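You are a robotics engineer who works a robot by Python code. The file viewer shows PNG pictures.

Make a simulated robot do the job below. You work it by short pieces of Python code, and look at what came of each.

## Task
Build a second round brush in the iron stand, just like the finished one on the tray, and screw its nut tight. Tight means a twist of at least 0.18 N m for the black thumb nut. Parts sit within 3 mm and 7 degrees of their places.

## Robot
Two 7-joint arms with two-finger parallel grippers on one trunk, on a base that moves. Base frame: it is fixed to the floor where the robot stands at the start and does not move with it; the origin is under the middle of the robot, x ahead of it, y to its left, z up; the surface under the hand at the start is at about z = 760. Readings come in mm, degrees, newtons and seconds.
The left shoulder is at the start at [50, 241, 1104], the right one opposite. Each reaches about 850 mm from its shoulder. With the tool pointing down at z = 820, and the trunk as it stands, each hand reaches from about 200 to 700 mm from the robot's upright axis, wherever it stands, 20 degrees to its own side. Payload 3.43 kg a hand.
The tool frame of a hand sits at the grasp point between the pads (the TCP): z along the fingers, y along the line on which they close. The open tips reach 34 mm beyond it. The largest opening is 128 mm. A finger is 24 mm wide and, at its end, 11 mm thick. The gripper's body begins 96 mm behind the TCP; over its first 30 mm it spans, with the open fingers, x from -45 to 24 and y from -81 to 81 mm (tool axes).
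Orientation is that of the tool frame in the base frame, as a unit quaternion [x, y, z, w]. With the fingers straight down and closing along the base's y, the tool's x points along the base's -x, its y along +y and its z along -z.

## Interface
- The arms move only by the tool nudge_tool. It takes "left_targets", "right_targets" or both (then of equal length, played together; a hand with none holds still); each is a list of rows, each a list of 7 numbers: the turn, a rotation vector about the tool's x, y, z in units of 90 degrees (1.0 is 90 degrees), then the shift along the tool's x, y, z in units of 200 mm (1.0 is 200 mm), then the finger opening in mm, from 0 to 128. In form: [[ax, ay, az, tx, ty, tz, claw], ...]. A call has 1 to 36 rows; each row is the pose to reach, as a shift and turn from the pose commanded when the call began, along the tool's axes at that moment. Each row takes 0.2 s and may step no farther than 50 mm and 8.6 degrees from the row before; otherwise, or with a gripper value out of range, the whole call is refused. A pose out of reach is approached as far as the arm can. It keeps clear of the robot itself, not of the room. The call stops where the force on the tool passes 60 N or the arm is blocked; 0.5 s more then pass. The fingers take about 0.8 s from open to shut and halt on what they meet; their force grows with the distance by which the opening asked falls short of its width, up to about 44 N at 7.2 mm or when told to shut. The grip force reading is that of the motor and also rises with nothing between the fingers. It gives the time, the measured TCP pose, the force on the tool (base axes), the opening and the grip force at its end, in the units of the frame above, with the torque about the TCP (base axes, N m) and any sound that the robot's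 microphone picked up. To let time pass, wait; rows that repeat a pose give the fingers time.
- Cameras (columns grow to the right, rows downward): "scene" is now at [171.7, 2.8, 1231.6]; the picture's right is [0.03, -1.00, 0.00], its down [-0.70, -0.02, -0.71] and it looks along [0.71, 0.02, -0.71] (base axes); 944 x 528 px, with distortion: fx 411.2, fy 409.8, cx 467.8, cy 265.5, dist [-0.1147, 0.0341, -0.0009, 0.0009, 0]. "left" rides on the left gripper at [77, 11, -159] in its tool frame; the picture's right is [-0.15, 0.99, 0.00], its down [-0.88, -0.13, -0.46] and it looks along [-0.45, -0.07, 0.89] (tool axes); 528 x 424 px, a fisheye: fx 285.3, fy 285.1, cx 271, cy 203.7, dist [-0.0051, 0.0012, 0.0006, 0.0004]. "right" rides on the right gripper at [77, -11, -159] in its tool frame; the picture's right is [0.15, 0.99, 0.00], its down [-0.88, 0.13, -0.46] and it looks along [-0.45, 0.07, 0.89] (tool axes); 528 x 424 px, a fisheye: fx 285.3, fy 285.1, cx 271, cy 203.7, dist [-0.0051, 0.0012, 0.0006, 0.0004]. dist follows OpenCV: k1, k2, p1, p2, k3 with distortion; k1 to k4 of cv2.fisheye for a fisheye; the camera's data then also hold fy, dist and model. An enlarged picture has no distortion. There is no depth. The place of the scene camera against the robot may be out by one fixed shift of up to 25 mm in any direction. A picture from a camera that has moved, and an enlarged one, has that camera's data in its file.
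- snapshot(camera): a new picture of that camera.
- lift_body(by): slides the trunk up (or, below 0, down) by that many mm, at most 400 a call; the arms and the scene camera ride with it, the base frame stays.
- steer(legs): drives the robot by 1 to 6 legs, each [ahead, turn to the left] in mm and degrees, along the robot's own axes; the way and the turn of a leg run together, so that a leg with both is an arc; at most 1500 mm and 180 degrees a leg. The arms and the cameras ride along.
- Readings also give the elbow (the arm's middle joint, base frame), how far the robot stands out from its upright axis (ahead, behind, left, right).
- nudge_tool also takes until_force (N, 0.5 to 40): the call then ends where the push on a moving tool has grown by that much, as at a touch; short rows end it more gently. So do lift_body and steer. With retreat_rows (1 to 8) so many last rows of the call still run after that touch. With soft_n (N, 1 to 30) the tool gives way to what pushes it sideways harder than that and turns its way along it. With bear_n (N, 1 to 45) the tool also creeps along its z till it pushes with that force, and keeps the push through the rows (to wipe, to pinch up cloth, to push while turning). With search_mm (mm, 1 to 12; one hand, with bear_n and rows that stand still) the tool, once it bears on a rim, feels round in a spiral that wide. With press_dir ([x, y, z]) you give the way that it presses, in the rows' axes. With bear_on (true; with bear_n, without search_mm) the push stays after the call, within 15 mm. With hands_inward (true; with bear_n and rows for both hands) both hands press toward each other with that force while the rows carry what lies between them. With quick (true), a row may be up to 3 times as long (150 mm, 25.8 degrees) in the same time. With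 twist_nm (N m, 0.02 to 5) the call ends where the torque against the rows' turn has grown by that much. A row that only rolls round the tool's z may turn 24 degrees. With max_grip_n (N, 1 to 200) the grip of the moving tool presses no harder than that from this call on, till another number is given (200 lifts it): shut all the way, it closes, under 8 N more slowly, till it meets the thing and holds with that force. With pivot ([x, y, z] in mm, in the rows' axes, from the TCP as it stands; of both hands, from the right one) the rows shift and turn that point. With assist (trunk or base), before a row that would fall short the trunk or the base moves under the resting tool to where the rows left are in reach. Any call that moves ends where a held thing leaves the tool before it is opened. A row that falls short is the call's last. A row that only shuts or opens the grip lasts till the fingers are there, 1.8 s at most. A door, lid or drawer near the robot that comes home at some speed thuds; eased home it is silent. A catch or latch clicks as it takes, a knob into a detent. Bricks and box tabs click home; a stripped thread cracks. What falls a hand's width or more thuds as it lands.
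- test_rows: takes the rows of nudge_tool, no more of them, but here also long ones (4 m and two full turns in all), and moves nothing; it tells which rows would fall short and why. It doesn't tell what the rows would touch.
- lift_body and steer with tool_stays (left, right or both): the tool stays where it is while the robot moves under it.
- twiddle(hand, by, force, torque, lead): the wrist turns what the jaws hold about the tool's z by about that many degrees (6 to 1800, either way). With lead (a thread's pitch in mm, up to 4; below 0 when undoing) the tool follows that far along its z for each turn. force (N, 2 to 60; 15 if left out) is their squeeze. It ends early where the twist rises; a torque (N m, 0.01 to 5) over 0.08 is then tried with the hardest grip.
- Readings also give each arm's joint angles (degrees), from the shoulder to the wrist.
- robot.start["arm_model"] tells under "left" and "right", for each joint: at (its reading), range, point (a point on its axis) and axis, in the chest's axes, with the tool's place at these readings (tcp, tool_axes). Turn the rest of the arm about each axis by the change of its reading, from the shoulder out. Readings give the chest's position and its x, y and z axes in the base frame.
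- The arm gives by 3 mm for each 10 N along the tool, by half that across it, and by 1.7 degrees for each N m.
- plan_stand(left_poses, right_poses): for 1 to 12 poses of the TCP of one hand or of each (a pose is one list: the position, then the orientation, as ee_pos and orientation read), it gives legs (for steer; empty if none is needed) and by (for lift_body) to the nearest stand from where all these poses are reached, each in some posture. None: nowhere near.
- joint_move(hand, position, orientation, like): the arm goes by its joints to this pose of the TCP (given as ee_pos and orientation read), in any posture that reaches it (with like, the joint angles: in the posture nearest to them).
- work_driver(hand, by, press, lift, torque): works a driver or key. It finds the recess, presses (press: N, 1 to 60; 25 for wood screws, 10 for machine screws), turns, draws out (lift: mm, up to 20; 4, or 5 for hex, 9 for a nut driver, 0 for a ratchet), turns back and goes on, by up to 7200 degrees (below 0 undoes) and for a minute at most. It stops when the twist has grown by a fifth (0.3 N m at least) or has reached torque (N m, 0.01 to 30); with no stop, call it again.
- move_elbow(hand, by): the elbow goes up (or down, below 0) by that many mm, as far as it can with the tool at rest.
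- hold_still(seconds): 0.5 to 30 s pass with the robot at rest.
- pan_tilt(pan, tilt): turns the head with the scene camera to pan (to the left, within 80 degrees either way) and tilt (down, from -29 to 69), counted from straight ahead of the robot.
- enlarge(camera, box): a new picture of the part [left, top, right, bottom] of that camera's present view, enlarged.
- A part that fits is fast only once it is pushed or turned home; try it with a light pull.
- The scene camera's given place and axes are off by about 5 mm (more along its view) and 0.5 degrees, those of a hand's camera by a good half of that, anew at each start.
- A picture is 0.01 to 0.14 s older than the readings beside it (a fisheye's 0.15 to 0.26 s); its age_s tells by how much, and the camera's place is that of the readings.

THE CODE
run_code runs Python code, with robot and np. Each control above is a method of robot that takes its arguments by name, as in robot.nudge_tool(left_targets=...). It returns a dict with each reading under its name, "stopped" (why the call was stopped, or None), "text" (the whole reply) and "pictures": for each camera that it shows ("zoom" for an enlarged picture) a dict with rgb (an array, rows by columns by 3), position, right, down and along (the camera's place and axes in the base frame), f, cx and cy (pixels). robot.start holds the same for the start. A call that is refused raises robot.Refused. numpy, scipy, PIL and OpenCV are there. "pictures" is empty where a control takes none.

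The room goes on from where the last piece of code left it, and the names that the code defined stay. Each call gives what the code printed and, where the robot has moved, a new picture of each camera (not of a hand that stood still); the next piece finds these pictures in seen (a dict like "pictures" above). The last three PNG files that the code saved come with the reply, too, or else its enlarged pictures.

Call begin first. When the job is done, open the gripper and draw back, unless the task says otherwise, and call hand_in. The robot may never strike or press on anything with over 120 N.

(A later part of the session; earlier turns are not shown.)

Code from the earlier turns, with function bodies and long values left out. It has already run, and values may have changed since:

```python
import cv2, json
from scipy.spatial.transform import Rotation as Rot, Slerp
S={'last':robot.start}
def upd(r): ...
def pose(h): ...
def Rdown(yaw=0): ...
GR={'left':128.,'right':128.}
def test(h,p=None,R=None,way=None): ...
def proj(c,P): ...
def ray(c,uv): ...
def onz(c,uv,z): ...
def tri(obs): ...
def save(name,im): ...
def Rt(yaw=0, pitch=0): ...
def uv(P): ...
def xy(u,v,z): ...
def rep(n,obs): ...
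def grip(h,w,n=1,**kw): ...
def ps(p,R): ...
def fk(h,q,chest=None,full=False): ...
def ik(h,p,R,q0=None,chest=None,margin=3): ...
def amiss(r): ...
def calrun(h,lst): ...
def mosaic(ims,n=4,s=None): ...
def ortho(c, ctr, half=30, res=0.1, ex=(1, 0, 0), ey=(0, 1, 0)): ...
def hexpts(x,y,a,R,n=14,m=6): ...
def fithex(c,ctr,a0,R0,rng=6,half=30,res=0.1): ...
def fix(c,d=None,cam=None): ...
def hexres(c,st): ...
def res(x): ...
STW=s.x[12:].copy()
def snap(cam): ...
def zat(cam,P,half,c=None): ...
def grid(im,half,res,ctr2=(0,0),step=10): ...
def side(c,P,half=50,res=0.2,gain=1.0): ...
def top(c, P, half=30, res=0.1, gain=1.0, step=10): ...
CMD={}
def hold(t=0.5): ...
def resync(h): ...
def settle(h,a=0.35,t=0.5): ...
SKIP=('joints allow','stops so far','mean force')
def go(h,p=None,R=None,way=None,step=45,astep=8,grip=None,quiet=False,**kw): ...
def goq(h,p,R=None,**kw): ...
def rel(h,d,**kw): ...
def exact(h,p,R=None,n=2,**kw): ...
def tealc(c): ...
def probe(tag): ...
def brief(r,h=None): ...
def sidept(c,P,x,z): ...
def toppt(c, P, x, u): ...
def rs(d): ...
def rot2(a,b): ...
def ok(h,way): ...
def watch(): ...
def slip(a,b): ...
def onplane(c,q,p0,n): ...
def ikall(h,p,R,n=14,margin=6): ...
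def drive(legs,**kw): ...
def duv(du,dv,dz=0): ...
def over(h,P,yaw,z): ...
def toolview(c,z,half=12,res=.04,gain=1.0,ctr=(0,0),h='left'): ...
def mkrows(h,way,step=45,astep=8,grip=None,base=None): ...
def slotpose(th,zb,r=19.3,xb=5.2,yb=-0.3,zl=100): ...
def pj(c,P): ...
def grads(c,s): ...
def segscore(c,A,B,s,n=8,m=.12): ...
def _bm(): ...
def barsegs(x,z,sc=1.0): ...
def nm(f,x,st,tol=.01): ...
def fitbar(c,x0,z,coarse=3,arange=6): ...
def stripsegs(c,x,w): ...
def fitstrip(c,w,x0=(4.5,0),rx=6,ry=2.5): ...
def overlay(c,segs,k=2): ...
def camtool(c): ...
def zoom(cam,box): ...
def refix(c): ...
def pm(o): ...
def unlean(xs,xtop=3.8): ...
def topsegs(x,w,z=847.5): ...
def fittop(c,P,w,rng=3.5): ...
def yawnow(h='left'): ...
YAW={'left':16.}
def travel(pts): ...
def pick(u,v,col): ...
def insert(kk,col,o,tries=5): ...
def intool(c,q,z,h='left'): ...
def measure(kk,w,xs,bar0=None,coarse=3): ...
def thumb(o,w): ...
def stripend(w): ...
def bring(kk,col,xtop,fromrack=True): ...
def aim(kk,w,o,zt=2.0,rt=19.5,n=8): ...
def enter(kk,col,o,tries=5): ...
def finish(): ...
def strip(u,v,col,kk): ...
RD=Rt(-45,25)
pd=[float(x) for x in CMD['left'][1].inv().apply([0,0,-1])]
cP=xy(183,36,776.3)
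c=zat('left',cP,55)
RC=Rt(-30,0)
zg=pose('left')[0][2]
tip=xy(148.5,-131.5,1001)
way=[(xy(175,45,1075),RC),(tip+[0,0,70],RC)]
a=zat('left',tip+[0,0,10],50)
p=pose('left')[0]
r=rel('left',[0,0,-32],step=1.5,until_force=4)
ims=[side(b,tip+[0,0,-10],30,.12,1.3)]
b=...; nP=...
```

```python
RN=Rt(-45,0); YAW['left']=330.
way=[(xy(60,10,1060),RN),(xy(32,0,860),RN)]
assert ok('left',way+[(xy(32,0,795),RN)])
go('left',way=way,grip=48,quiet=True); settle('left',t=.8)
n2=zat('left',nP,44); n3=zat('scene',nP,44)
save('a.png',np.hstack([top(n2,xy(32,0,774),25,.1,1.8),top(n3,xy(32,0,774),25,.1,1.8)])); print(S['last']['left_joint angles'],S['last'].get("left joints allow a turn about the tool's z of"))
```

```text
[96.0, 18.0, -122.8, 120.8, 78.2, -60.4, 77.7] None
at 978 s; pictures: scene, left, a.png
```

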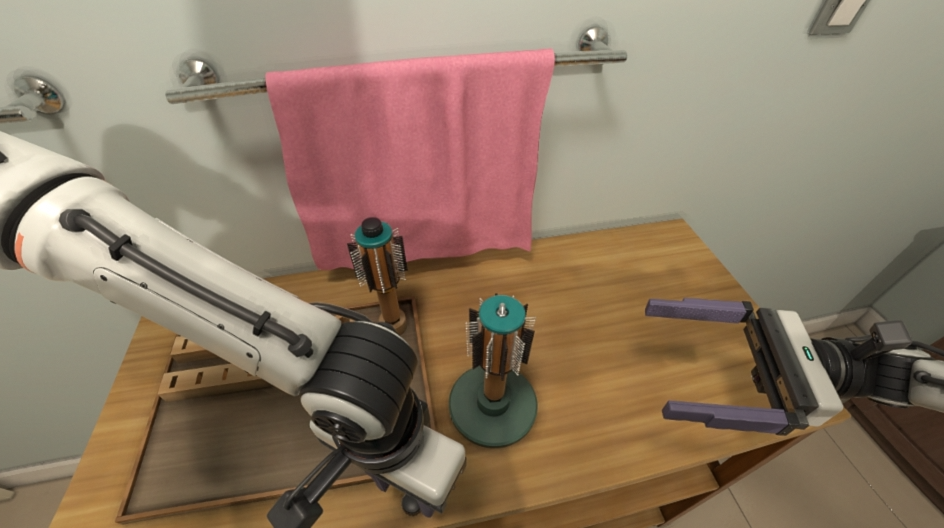

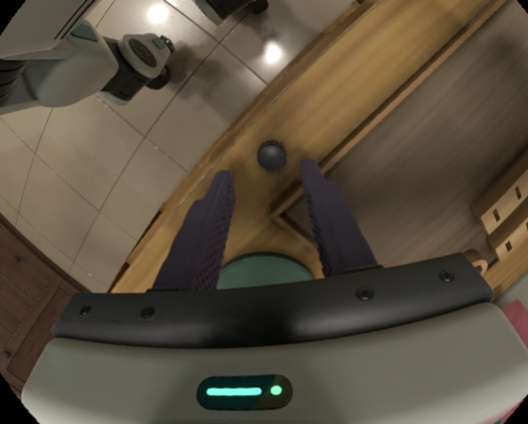

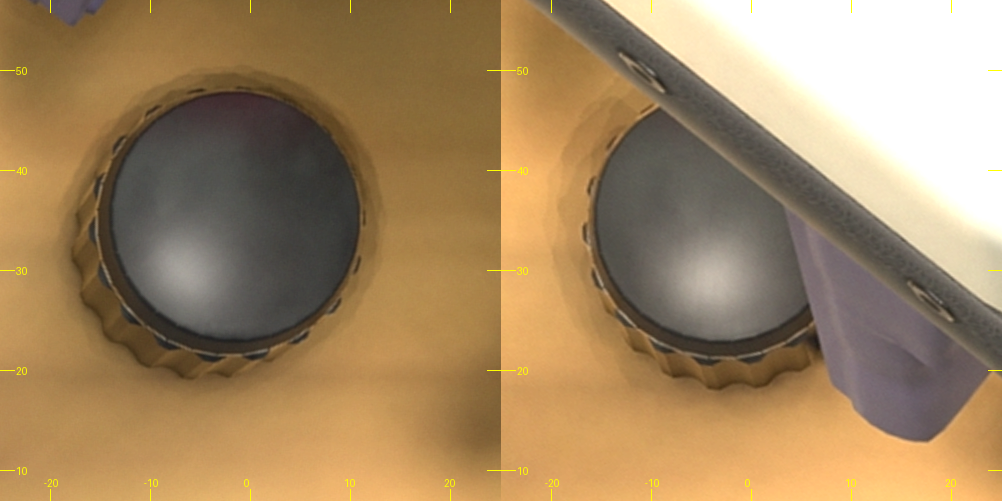

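```python
exact('left',xy(34.7,2.0,797.3),RN,step=10,until_force=3); print(settle('left'))
grip('left',0,n=2,max_grip_n=25); zg=pose('left')[0][2]
rel('left',[0,0,30],step=6,quiet=True); hold(.6)
a0=zoom('left',[222,135,310,223])
way=[(xy(50,5,1070),RN),(tip+[0,0,70],RN)]
assert ok('left',way+[(tip+[0,0,20],RN)])
go('left',way=way,quiet=True,step=35); settle('left',t=.8)
a1=zat('left',tip+[0,0,10],50)
exact('left',tip+[0,0,43],RN,until_force=3); print(settle('left',t=.8))
b=zat('right',tip+[0,0,0],44); sc=zat('scene',tip,44); a2=zat('left',tip+[0,0,10],50)
save('a.png',np.hstack([toolview(a0,zg-773,20,.08,1.8),top(a1,tip,20,.08,1.3),side(b,tip+[0,0,5],20,.08,1.3),side(sc,tip+[0,0,5],20,.08,1.5)])); print(zg,uv(b['position']),uv(sc['position']))
```

```text
(array([-0.75,  0.08, -0.8 ]), array([-0.21,  0.09,  0.08]))
left uvz [ 34.    2.  796.5] yaw -44.9 z [-0.002, -0.004, -1.0] F [0.04, 0.14, -0.2] T [0.01, 0.01, -0.04] w 27.0 g 21.9 |  
(array([ 1.07,  0.55, -0.3 ]), array([ 0.02, -0.26,  0.08]))
796.5 [  13.32 -477.96 1018.85] [-112.81  -37.7  1346.86]
at 994 s; pictures: scene, left
```

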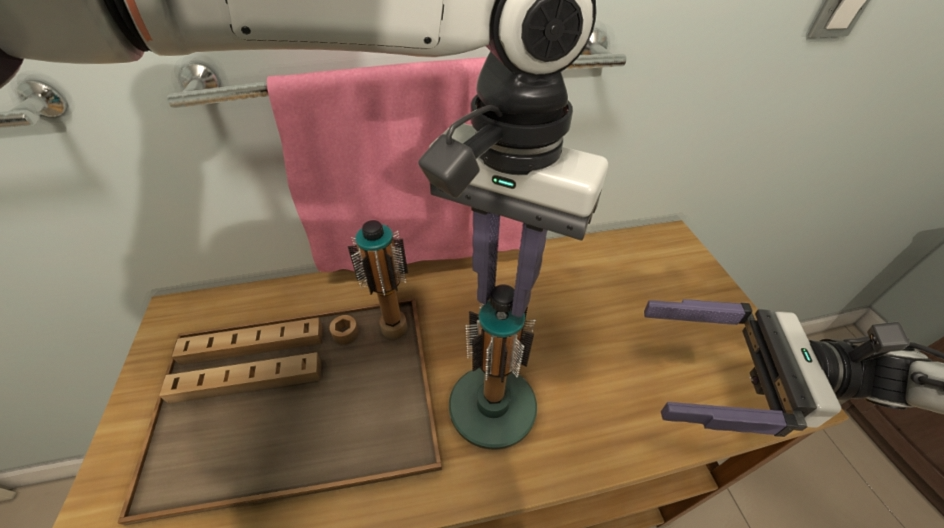

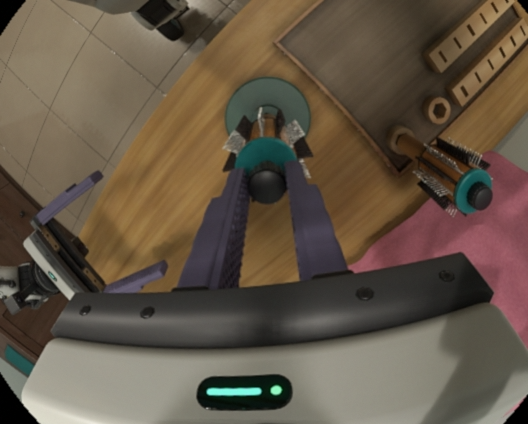

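View /workdir/runs/start0/a.png

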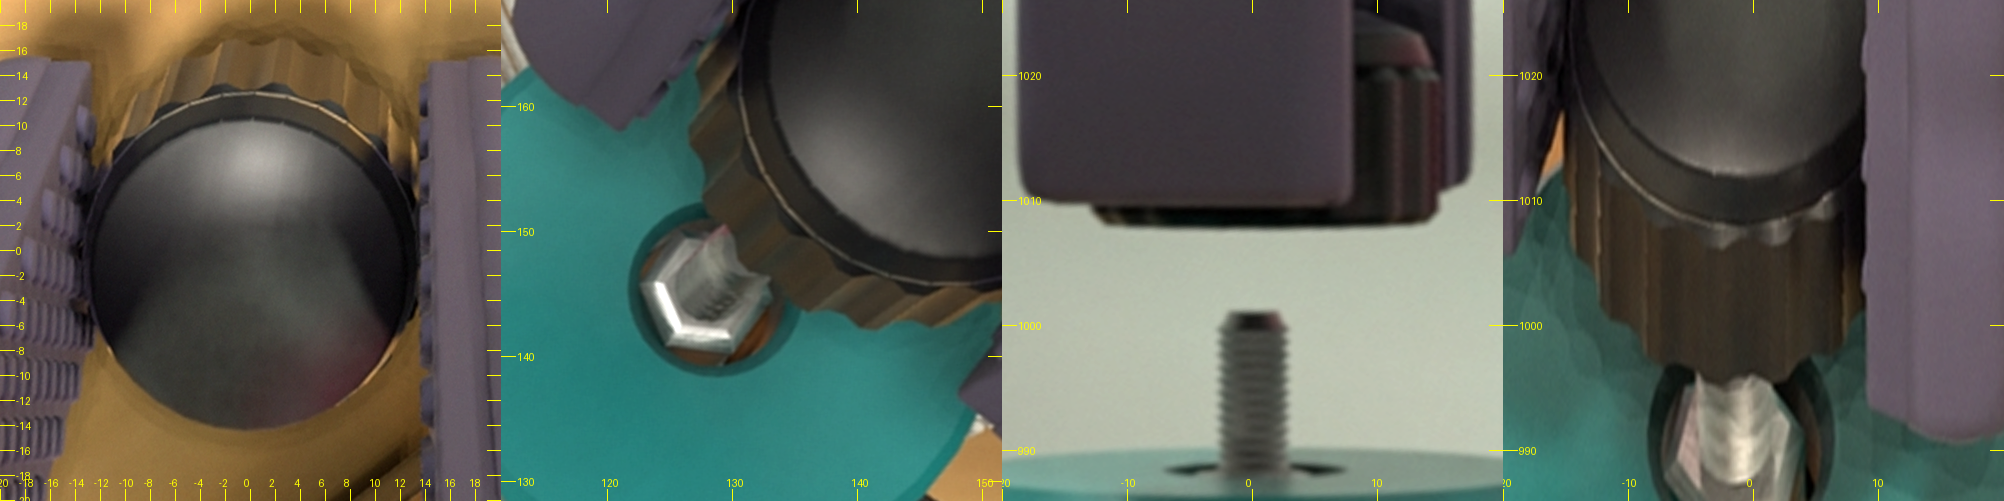

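```python
rel('left',duv(-0.8,0.7,-3),quiet=True); hold(.6)
b0=zat('right',tip,44)
r=rel('left',[0,0,-12],step=1,until_force=2.5); hold(.6)
b=zat('right',tip+[0,0,0],44); sc=zat('scene',tip,44)
save('n.png',np.hstack([side(b0,tip,20,.08,1.3),side(b,tip,20,.08,1.3),side(sc,tip,20,.08,1.5)])); print(r.get("left joints allow a turn about the tool's z of"))
```

```text
left uvz [ 147.8 -131.  1028.8] yaw -44.9 z [0.004, 0.0, -1.0] F [0.8, 0.5, -0.1] T [-0.01, 0.04, -0.02] w 27.0 g 21.6 |  
[220.0, -140.0]
at 999 s; pictures: scene, left, n.png
```

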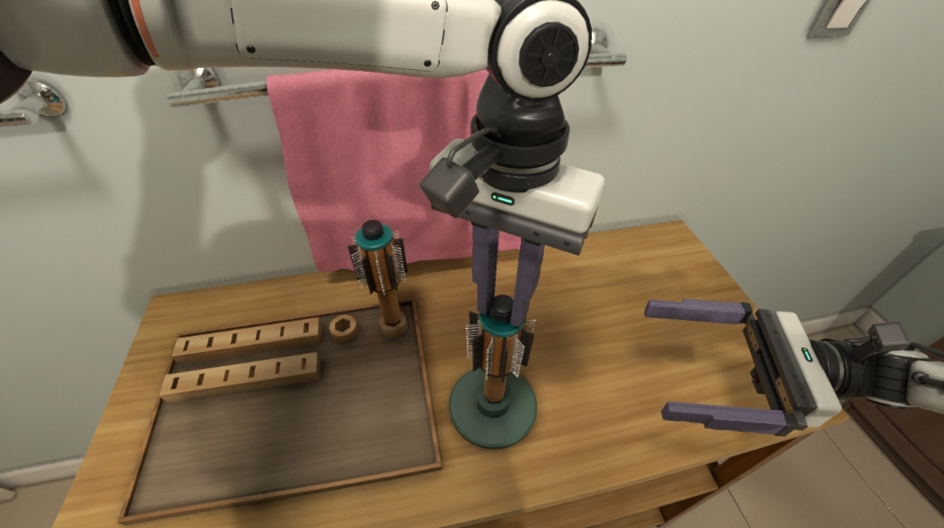

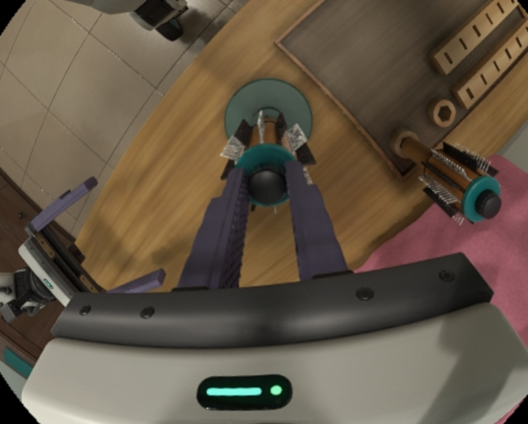

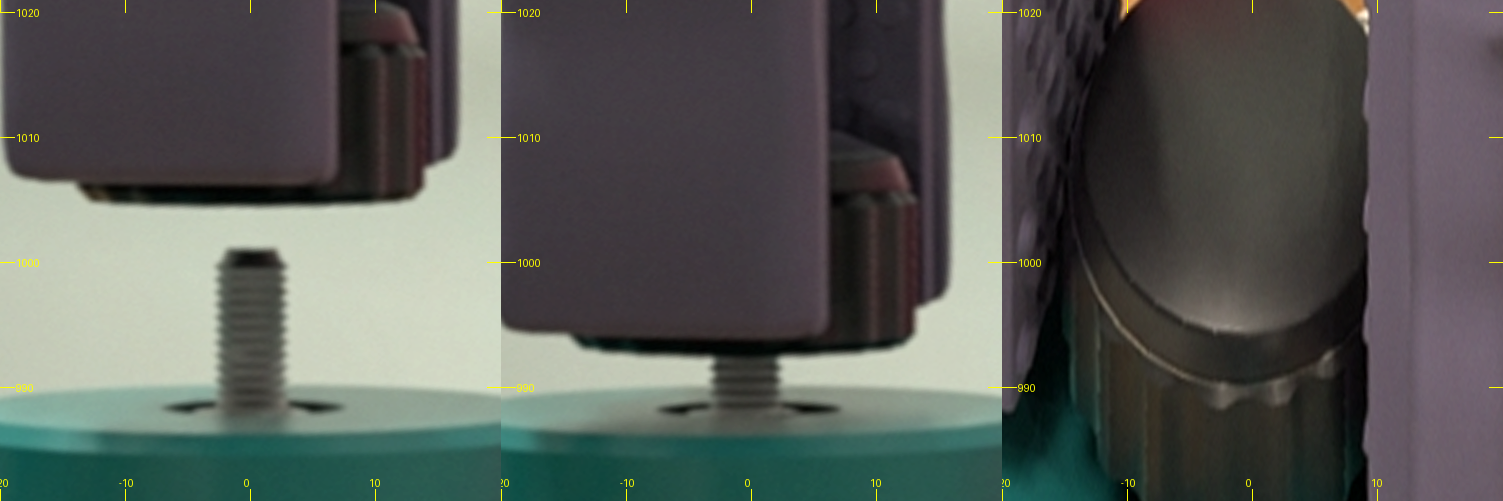

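```python
r=rel('left',[0,0,-7],step=.7,until_force=2.5); hold(.6); brief(S['last'],'left')
b=zat('right',tip+[0,0,0],44)
save('n.png',side(b,tip-[0,0,5],20,.06,1.3))
```

```text
left uvz [ 147.  -131.4 1027.5] yaw -44.9 z [0.004, 0.0, -1.0] F [-0.3, 0.4, -3.0] T [-0.01, -0.02, -0.03] w 27.0 g 21.6 | stopped in row 5 (left hand): the force on the tool changed by as much as was asked 
left uvz [ 147.2 -131.5 1027.6] yaw -44.9 z [0.003, 0.001, -1.0] F [0.18, -0.06, -2.34] T [0.02, 0.0, 0.02] w 27.0 g 21.4 |
at 1001 s; pictures: scene, n.png
```

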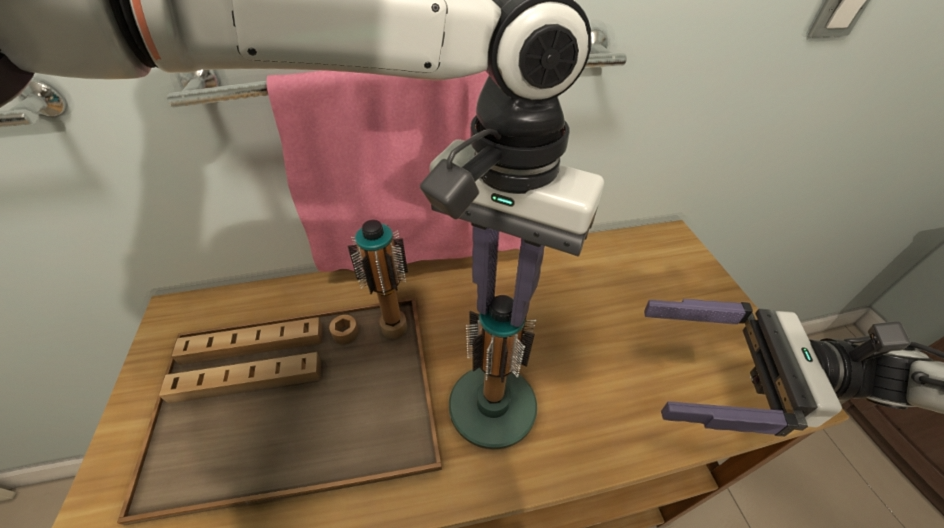

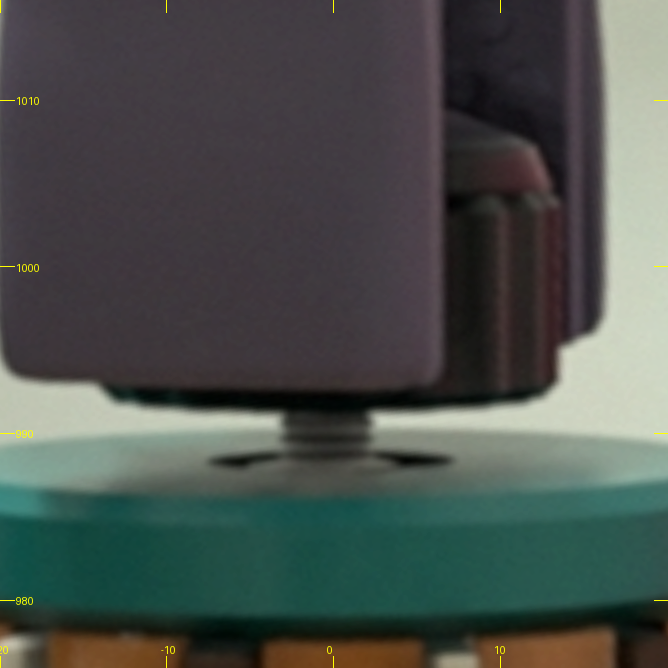

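```python
def spin(deg,step=10,lead=1.0,h='left',**kw):
    n=int(np.ceil(abs(deg)/step)); rows=[[0,0,deg*i/n/90,0,0,lead*deg*i/n/360/200,GR[h]] for i in range(1,n+1)]
    r=upd(robot.nudge_tool(**{h+'_targets':rows},**kw))
    p,R=CMD[h]
    if r['stopped'] or amiss(r): resync(h)
    else: CMD[h]=(p+R.apply([0,0,lead*deg/360]),R*Rot.from_euler('z',deg,degrees=True))
    brief(r,h); return r
rel('left',[0,0,-1.0],quiet=True); hold(.6); brief(S['last'],'left')
r=spin(170,twist_nm=.1); hold(1); brief(S['last'],'left')
b=zat('right',tip+[0,0,0],44)
save('n.png',side(b,tip-[0,0,5],20,.06,1.3))
```

```text
left uvz [ 147.3 -131.6 1027.5] yaw -44.9 z [0.004, 0.0, -1.0] F [0.04, -0.2, -2.4] T [0.0, 0.04, 0.01] w 27.0 g 21.2 |  
left uvz [ 147.4 -130.9 1027.1] yaw 145.1 z [0.003, 0.001, -1.0] F [1.5, 0.2, 0.2] T [0.15, -0.09, 0.04] w 27.0 g 22.1 |  
left uvz [ 147.4 -130.9 1027.1] yaw 145.3 z [0.001, -0.003, -1.0] F [0.65, 0.74, 0.05] T [0.16, -0.08, -0.01] w 27.0 g 21.0 |
at 1006 s; pictures: scene, left, n.png
```

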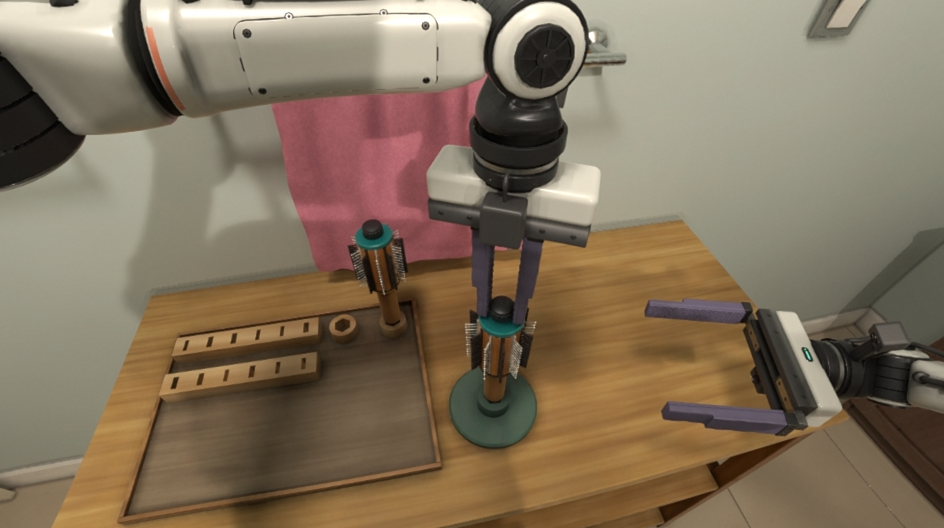

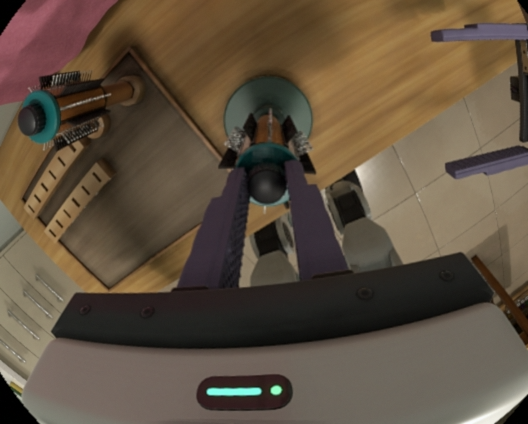

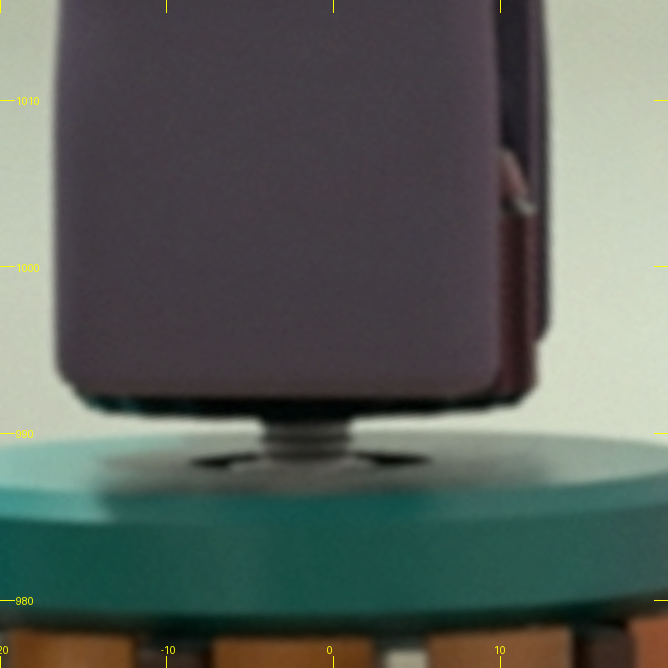

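```python
grip('left',38,max_grip_n=200)
spin(-110,step=20,lead=0,)
r=upd(robot.twiddle(hand='left',by=1500,force=15,torque=0.07,lead=1.0)); hold(); resync('left'); GR['left']=S['last']['left_width']
print({k:v for k,v in r.items() if k not in robot.start}, r['stopped']); brief(S['last'],'left')
b=zat('right',tip+[0,0,0],44)
save('n.png',side(b,tip-[0,0,5],20,.06,1.3))
```

```text
left uvz [ 147.9 -131.6 1028.5] yaw 144.8 z [0.003, 0.001, -1.0] F [0.35, 0.35, 0.28] T [0.03, 0.01, -0.04] w 38.0 g 0.1 |  
left uvz [ 148.1 -131.4 1029. ] yaw -105.0 z [0.0, 0.0, -1.0] F [0.3, 0.0, 0.0] T [0.02, -0.01, -0.03] w 38.0 g 0.1 |  
{'left_mean force': [0.06, 0.21, 0.15], 'right_mean force': [0.1, 0.16, -0.07], 'stops so far': 1, 'fingers rolled': 1040.0, 'strokes': 7} None
left uvz [ 148.2 -131.2 1028.1] yaw 114.0 z [0.015, -0.003, -1.0] F [-0.04, -0.08, 0.0] T [-0.02, 0.01, -0.01] w 40.7 g 0.1 |
at 1071 s; pictures: scene, left, n.png
```

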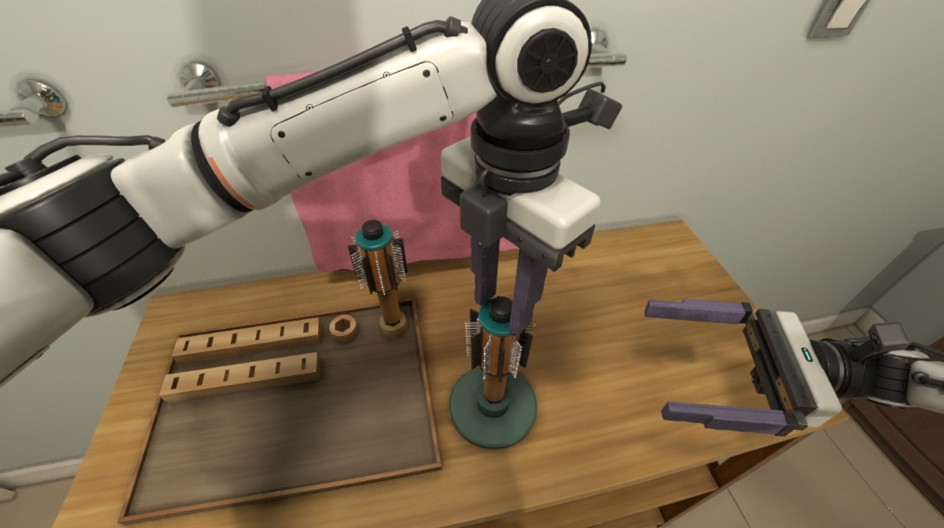

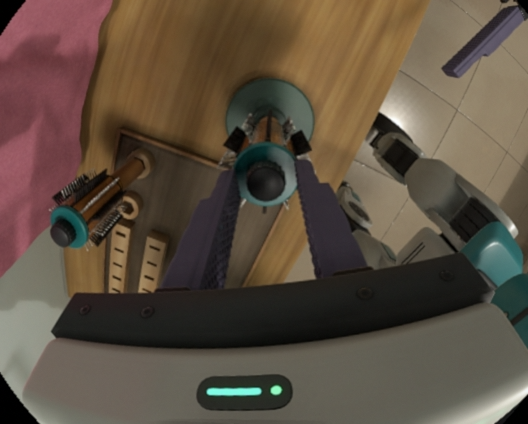

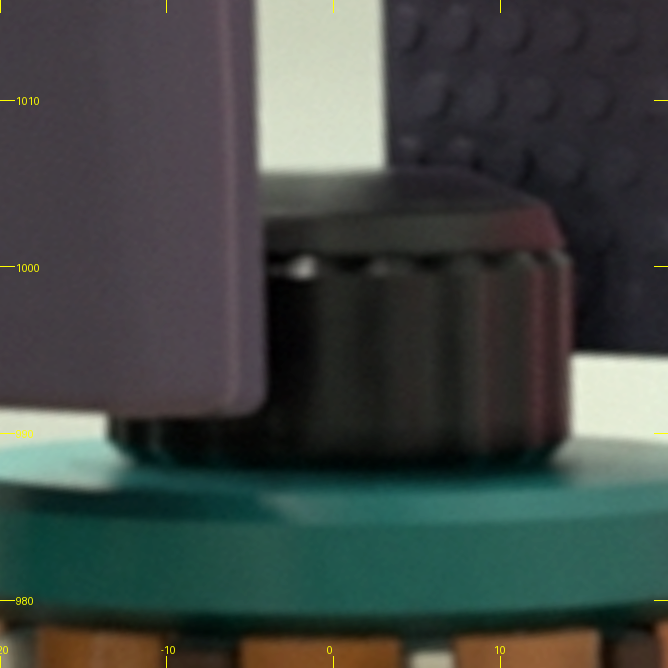

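```python
print([l for l in r['text'].split('\n') if not l.startswith(('left_','right_','chest','head','robot','trunk','stands'))])
go('left',np.r_[CMD['left'][0][:2],1025],Rt(240,0),quiet=True,grip=42); settle('left',t=.8)
c=zoom('left',[222,135,310,223]); st0=zat('scene',np.r_[STW[:2],790],44)
save('n.png',toolview(c,pose('left')[0][2]-1000.3,20,.08,1.8)); print(uv(pose('left')[0]),S['last']['left_joint angles'])
```

```text
['t: 1070.8', 'stops so far: 1', 'fingers rolled: 1040.0', 'strokes: 7']
[ 147.09 -131.72 1023.9 ] [83.6, 3.5, -76.6, 81.8, 81.6, -101.9, -24.3]
at 1076 s; pictures: scene, left, n.png
```

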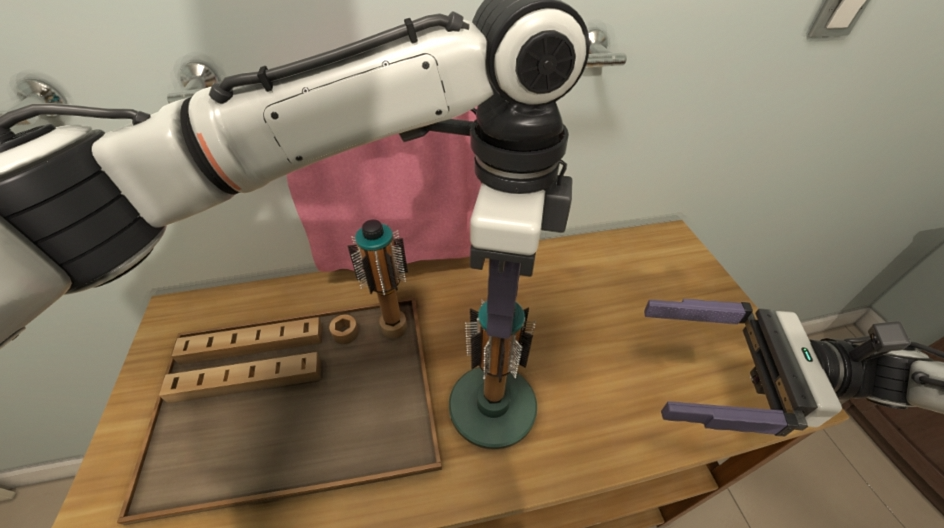

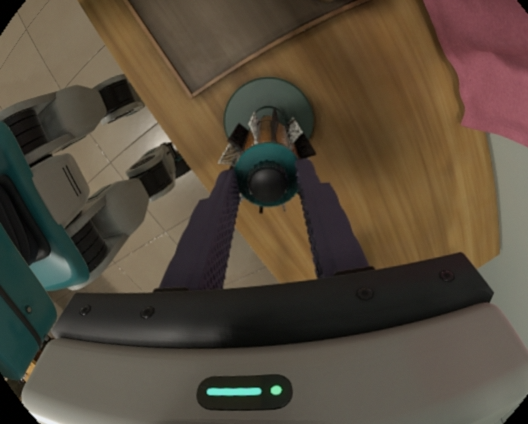

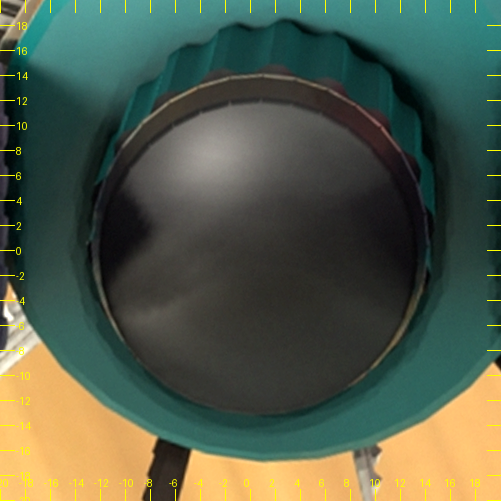

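```python
p,R=CMD['left']; goq('left',p+R.apply([.8,.8,0]),R); 
def tz(n=4):
    return np.mean([hold(.5)['left_ft_torque'] for i in range(n)],0)
T0=tz(); print('bias',T0)
grip('left',0,n=2); print(tz(2))
tot=0; LOG=[]
def qspin(d,**kw):
    rows=[[0,0,d*i/3/90,0,0,d*i/3/360/200,0.] for i in (1,2,3)]
    r=upd(robot.nudge_tool(left_targets=rows,**kw)); p,R=CMD['left']
    if r['stopped'] or amiss(r): resync('left')
    else: CMD['left']=(p+R.apply([0,0,d/360]),R*Rot.from_euler('z',d,degrees=True))
    return r
def yawm():
    M=pose('left')[1].as_matrix(); return (np.degrees(np.arctan2(M[1,1],M[0,1]))-90)%360
T=0
while tot<130:
    d=8 if T<.06 else 3
    r=qspin(d,twist_nm=.15); tot+=d; Tv=tz(2); T=Tv[2]; print(tot,round(yawm(),1),Tv,S['last']['left_mean force'],r['stopped'] or '',r.get('sound',''))
    if T>.15 or r['stopped']: break
```

```text
bias [-0.01 -0.    0.  ]
left uvz [ 148.9 -130.7 1023.3] yaw -120.0 z [0.002, 0.001, -1.0] F [0.02, -0.24, -0.07] T [-0.01, -0.02, 0.01] w 26.0 g 43.8 |  
[-0.01  0.   -0.01]
8 232.5 [-0.01 -0.01  0.01] [-0.13, -0.22, -0.07]  
16 224.4 [-0.01  0.01  0.01] [0.16, -0.1, -0.13]  
24 216.6 [-0.03  0.02  0.01] [0.49, 0.52, -0.17]  
32 208.4 [ 0.   -0.02 -0.01] [0.29, -0.3, -0.04]  
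40 200.4 [0.   0.   0.02] [-0.08, 0.15, -0.34]  
48 192.3 [-0.01 -0.03  0.01] [-0.14, -0.05, 0.04]  
56 184.6 [ 0.03  0.01 -0.01] [0.08, -0.21, 0.3]  
64 176.3 [-0.01  0.02 -0.01] [0.19, 0.14, 0.16]  
72 168.5 [-0.03 -0.11  0.01] [0.68, -0.19, -0.55]  
80 160.3 [ 0.01 -0.02  0.01] [-0.14, -0.16, 0.07]  
88 152.2 [-0.01  0.01 -0.  ] [0.28, 0.03, -0.46]  
96 144.4 [-0.01  0.01  0.01] [-0.06, 0.13, -0.08]  
104 136.3 [-0.02 -0.01  0.04] [0.09, 0.06, -0.26]  
112 128.3 [0.   0.01 0.03] [0.04, 0.28, -0.08]  
120 120.5 [ 0.03 -0.01  0.04] [0.27, 0.11, 0.16]  
128 112.2 [-0.01  0.03  0.04] [-0.1, 0.07, 0.01]  
136 104.4 [0.03 0.   0.01] [-0.07, -0.19, 0.08]
at 1111 s; pictures: scene, left
```

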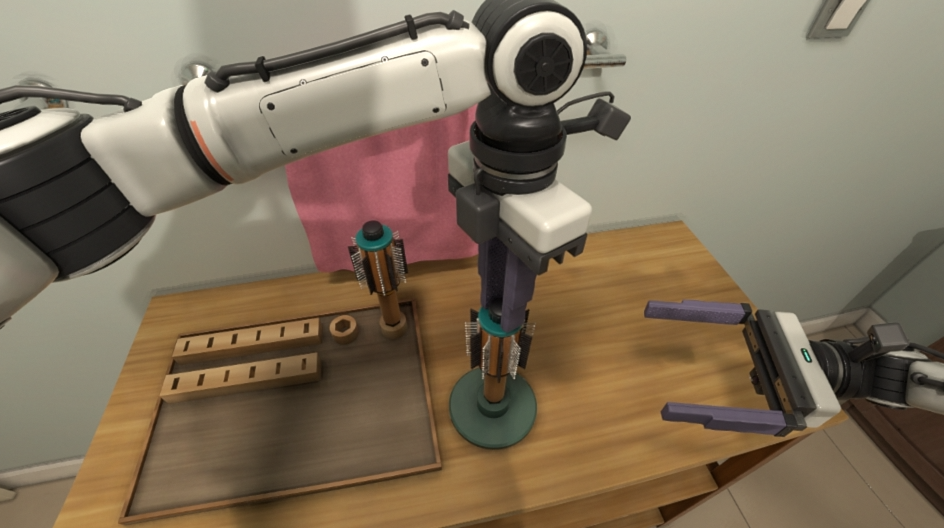

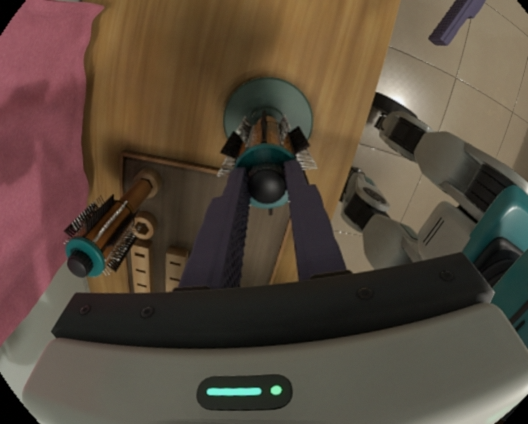

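```python
def regrip(back):
    grip('left',42); rel('left',[0,0,1024.3-pose('left')[0][2]],quiet=True); spin(-back,step=20,lead=0); hold(.8); grip('left',0,n=2)
regrip(240)
b=zat('right',tip+[0,0,0],44); save('n.png',side(b,tip-[0,0,5],20,.06,1.3))
tot=0;T=0
while tot<230:
    d=8 if T<.08 else 3
    r=qspin(d,twist_nm=.15); tot+=d; Tv=tz(2); T=Tv[2]; print(tot,round(yawm(),1),round(r['left_ft_torque'][2],2),Tv,S['last']['left_mean force'],r['stopped'] or '',{k:v for k,v in r.items() if 'sound' in k or 'hear' in k})
    if T>.15 or r['stopped']: break
```

```text
left uvz [ 148.9 -131.1 1023. ] yaw 104.2 z [-0.003, 0.002, -1.0] F [-0.43, -0.13, 0.2] T [0.02, -0.01, 0.03] w 41.8 g 0.1 |  
left uvz [ 147.2 -131.1 1024.9] yaw -15.6 z [0.004, -0.003, -1.0] F [-0.5, 0.0, -0.4] T [-0.03, 0.0, 0.03] w 41.8 g 0.1 |  
left uvz [ 147.1 -131.1 1024.9] yaw -15.7 z [0.002, -0.002, -1.0] F [-0.07, -0.07, 0.04] T [0.03, 0.02, 0.01] w 25.4 g 44.0 |  
8 336.2 0.09 [-0.01  0.01  0.05] [-0.2, -0.02, -0.67]  {}
16 328.3 0.11 [ 0.03 -0.01  0.06] [-0.46, -0.09, -0.28]  {}
24 320.4 0.09 [0.01 0.01 0.03] [0.01, 0.26, -0.25]  {}
32 312.1 0.15 [0.01 0.05 0.05] [-0.27, 0.18, 0.17]  {}
40 304.3 0.13 [-0.01  0.02  0.05] [0.47, 0.01, -0.23]  {}
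48 296.3 0.1 [ 0.01 -0.02  0.07] [-0.17, -0.35, 0.01]  {}
56 288.3 0.09 [0.01 0.   0.09] [-0.17, -0.23, -0.2]  {}
59 285.5 0.12 [0.   0.01 0.07] [-0.32, 0.05, -0.52]  {}
67 277.5 0.16 [ 0.   -0.01  0.11] [-0.08, -0.37, -0.1]  {}
70 274.4 0.16 [0.01 0.03 0.11] [-0.18, 0.04, -0.17]  {}
73 271.5 0.13 [0.01 0.02 0.11] [-0.33, -0.09, 0.1]  {}
76 268.4 0.14 [ 0.02 -0.01  0.14] [-0.3, -0.1, -0.29]  {}
79 265.4 0.17 [0.   0.01 0.09] [-0.62, -0.19, -0.21]  {}
82 262.2 0.14 [-0.01  0.01  0.11] [-0.01, -0.17, -0.36]  {}
85 259.4 0.12 [0.03 0.01 0.11] [0.07, 0.23, -0.25]  {}
88 256.5 0.14 [ 0.03 -0.01  0.12] [-0.18, 0.12, -0.2]  {}
91 253.6 0.18 [ 0.   -0.01  0.14] [-0.23, 0.35, -0.04]  {}
94 250.5 0.17 [-0.   -0.01  0.1 ] [-0.37, -0.32, 0.1]  {}
97 247.6 0.19 [ 0.   -0.    0.12] [-0.35, -0.04, 0.09]  {}
100 244.4 0.18 [0.01 0.01 0.15] [-0.17, 0.13, -0.13]  {}
103 241.6 0.18 [0.01 0.01 0.13] [-0.05, 0.36, 0.11]  {}
106 238.7 0.18 [-0.01  0.    0.12] [-0.43, -0.25, 0.27]  {}
109 235.5 0.18 [0.   0.   0.12] [-0.1, 0.1, 0.23]  {}
112 232.7 0.15 [ 0.03 -0.01  0.14] [-0.38, -0.27, 0.12]  {}
115 229.5 0.16 [0.01 0.03 0.15] [0.01, -0.13, -0.17]  {}
118 226.6 0.19 [0.03 0.   0.13] [-0.48, -0.09, -0.16]  {}
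121 223.6 0.19 [ 0.01 -0.04  0.15] [-0.37, -0.02, 0.03]  {}
at 1173 s; pictures: scene, left, n.png
```

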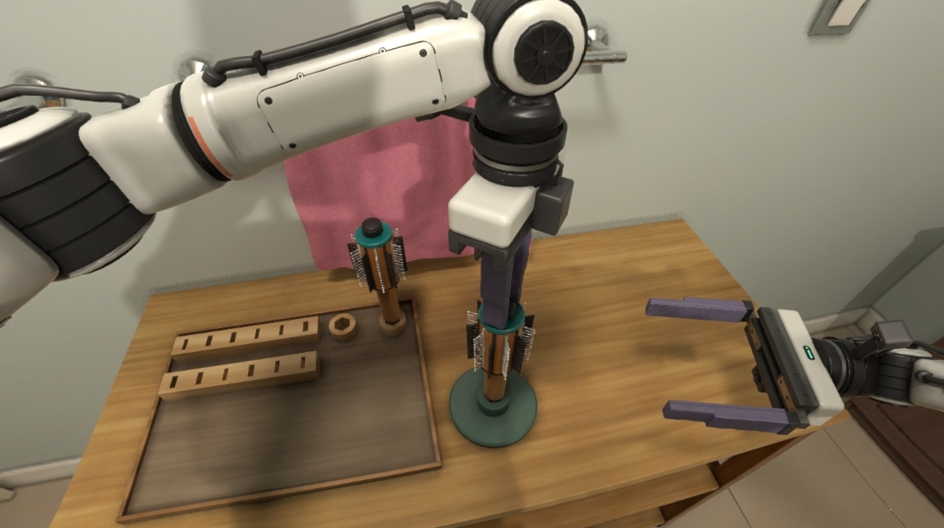

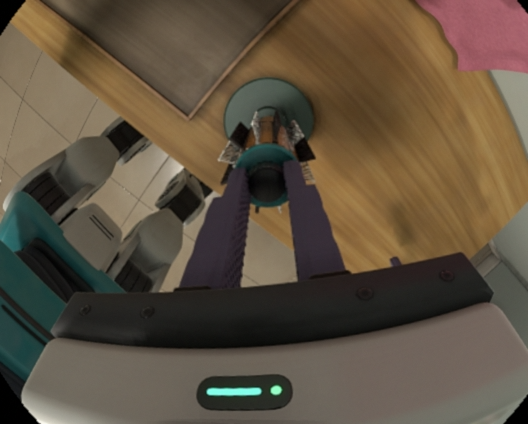

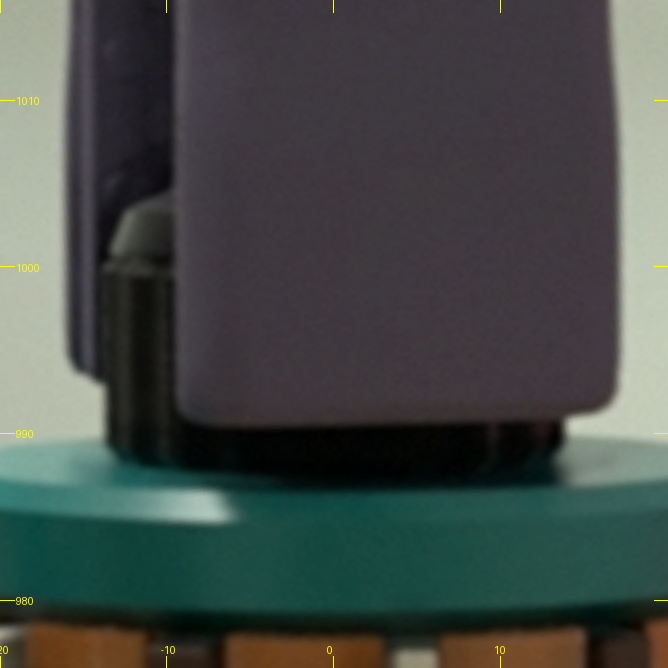

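```python
st1=zoom('scene',[440,350,560,450]); tot=0; H=[]
while tot<115:
    d=6
    r=qspin(d,twist_nm=.25); tot+=d; Tv=tz(3); H.append(Tv[2]); print(tot,round(yawm(),1),round(r['left_ft_torque'][2],2),Tv,r['left_width'],r['stopped'] or '',{k:v for k,v in r.items() if k not in robot.start and not any(s in k for s in SKIP)})
    if np.mean(H[-2:])>.225 or r['stopped'] or amiss(r): break
st2=zoom('scene',[440,350,560,450]); save('n.png',np.hstack([st1['rgb'][:,150:800],st2['rgb'][:,150:800]]))
```

```text
6 217.3 0.23 [ 0.01 -0.02  0.13] 25.2  {}
12 211.6 0.18 [ 0.   -0.01  0.11] 25.2  {}
18 205.7 0.18 [0.01 0.   0.13] 25.2  {}
24 199.6 0.18 [-0.01  0.    0.12] 25.2  {}
30 193.6 0.26 [-0.01  0.01  0.15] 25.2  {}
36 187.2 0.22 [0.01 0.03 0.13] 25.2  {}
42 181.6 0.3 [0.01 0.   0.11] 25.2  {}
48 175.3 0.24 [0.   0.01 0.07] 25.2  {}
54 169.3 0.25 [-0.   -0.    0.05] 25.2  {}
60 167.6 0.0 [-0.02 -0.01  0.  ] 25.2 stopped in row 3 (left hand): the torque grew by the amount asked; the commanded pose is now the measured one {'stopped in row 3 (left hand)': 'the torque grew by the amount asked; the commanded pose is now the measured one'}
at 1199 s; pictures: scene, left, n.png
```

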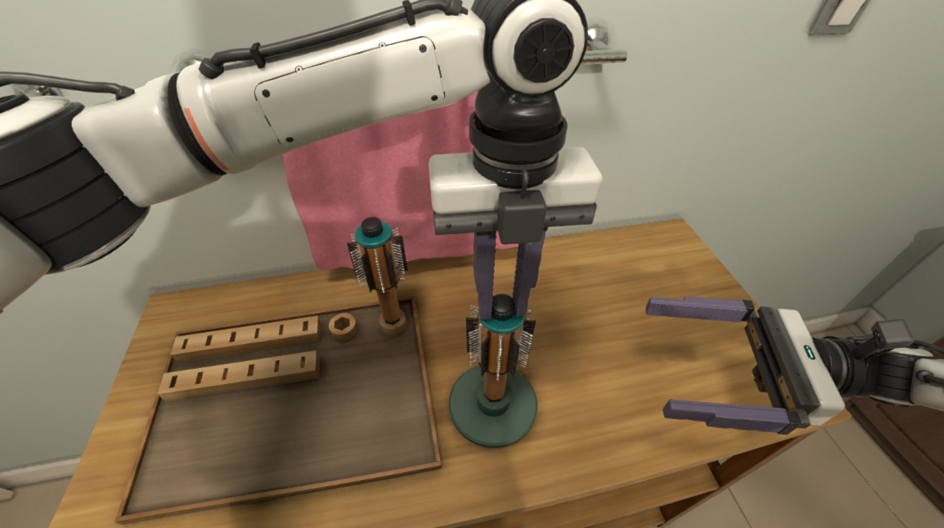

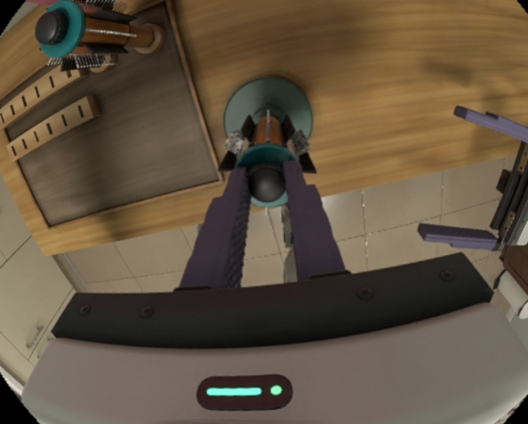

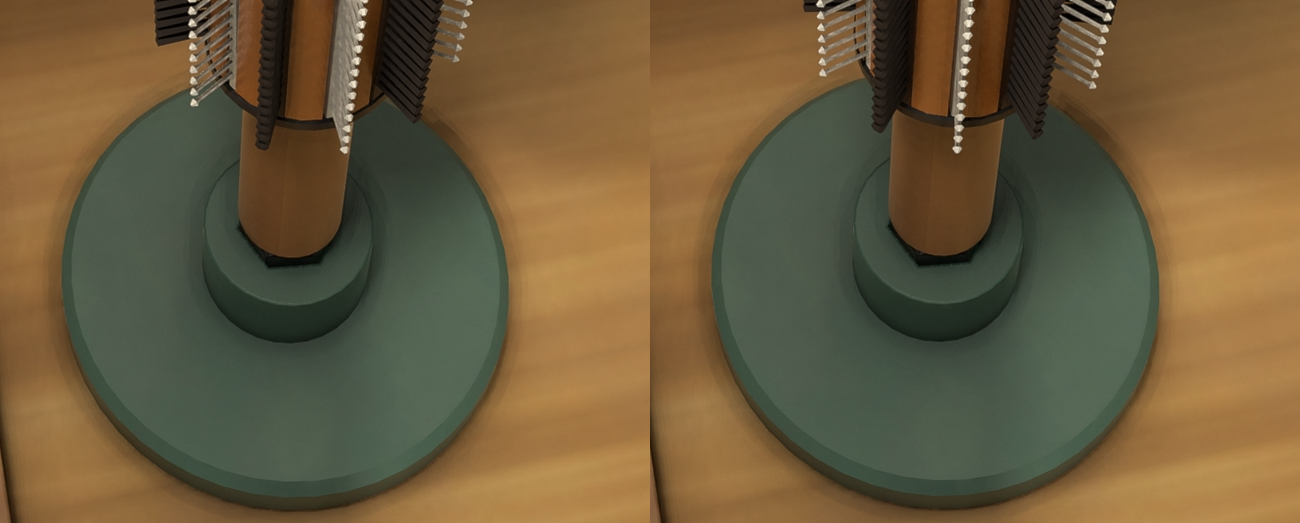

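```python
grip('left',42); rel('left',[0,0,45],quiet=True)
p,R=over('left',tip,167,1070); go('left',p,R,quiet=True); settle('left',t=1)
v1=zat('left',np.r_[tip[:2],975],50); v2=zat('right',np.r_[tip[:2],900],90); v3=zat('right',np.r_[tip[:2],805],44)
save('n.png',np.hstack([top(v1,np.r_[tip[:2],972],48,.15,1.2),side(v2,np.r_[tip[:2],905],110,.344,1.3)[:641,:641],cv2.resize(side(v3,np.r_[tip[:2],805],30,.1,1.8),(641,641))]))
```

```text
left uvz [ 150.3 -131.2 1024.4] yaw 167.6 z [-0.004, 0.0, -1.0] F [0.03, 0.05, 0.08] T [-0.01, 0.0, 0.0] w 42.4 g 0.1 |
at 1202 s; pictures: scene, left, n.png
```

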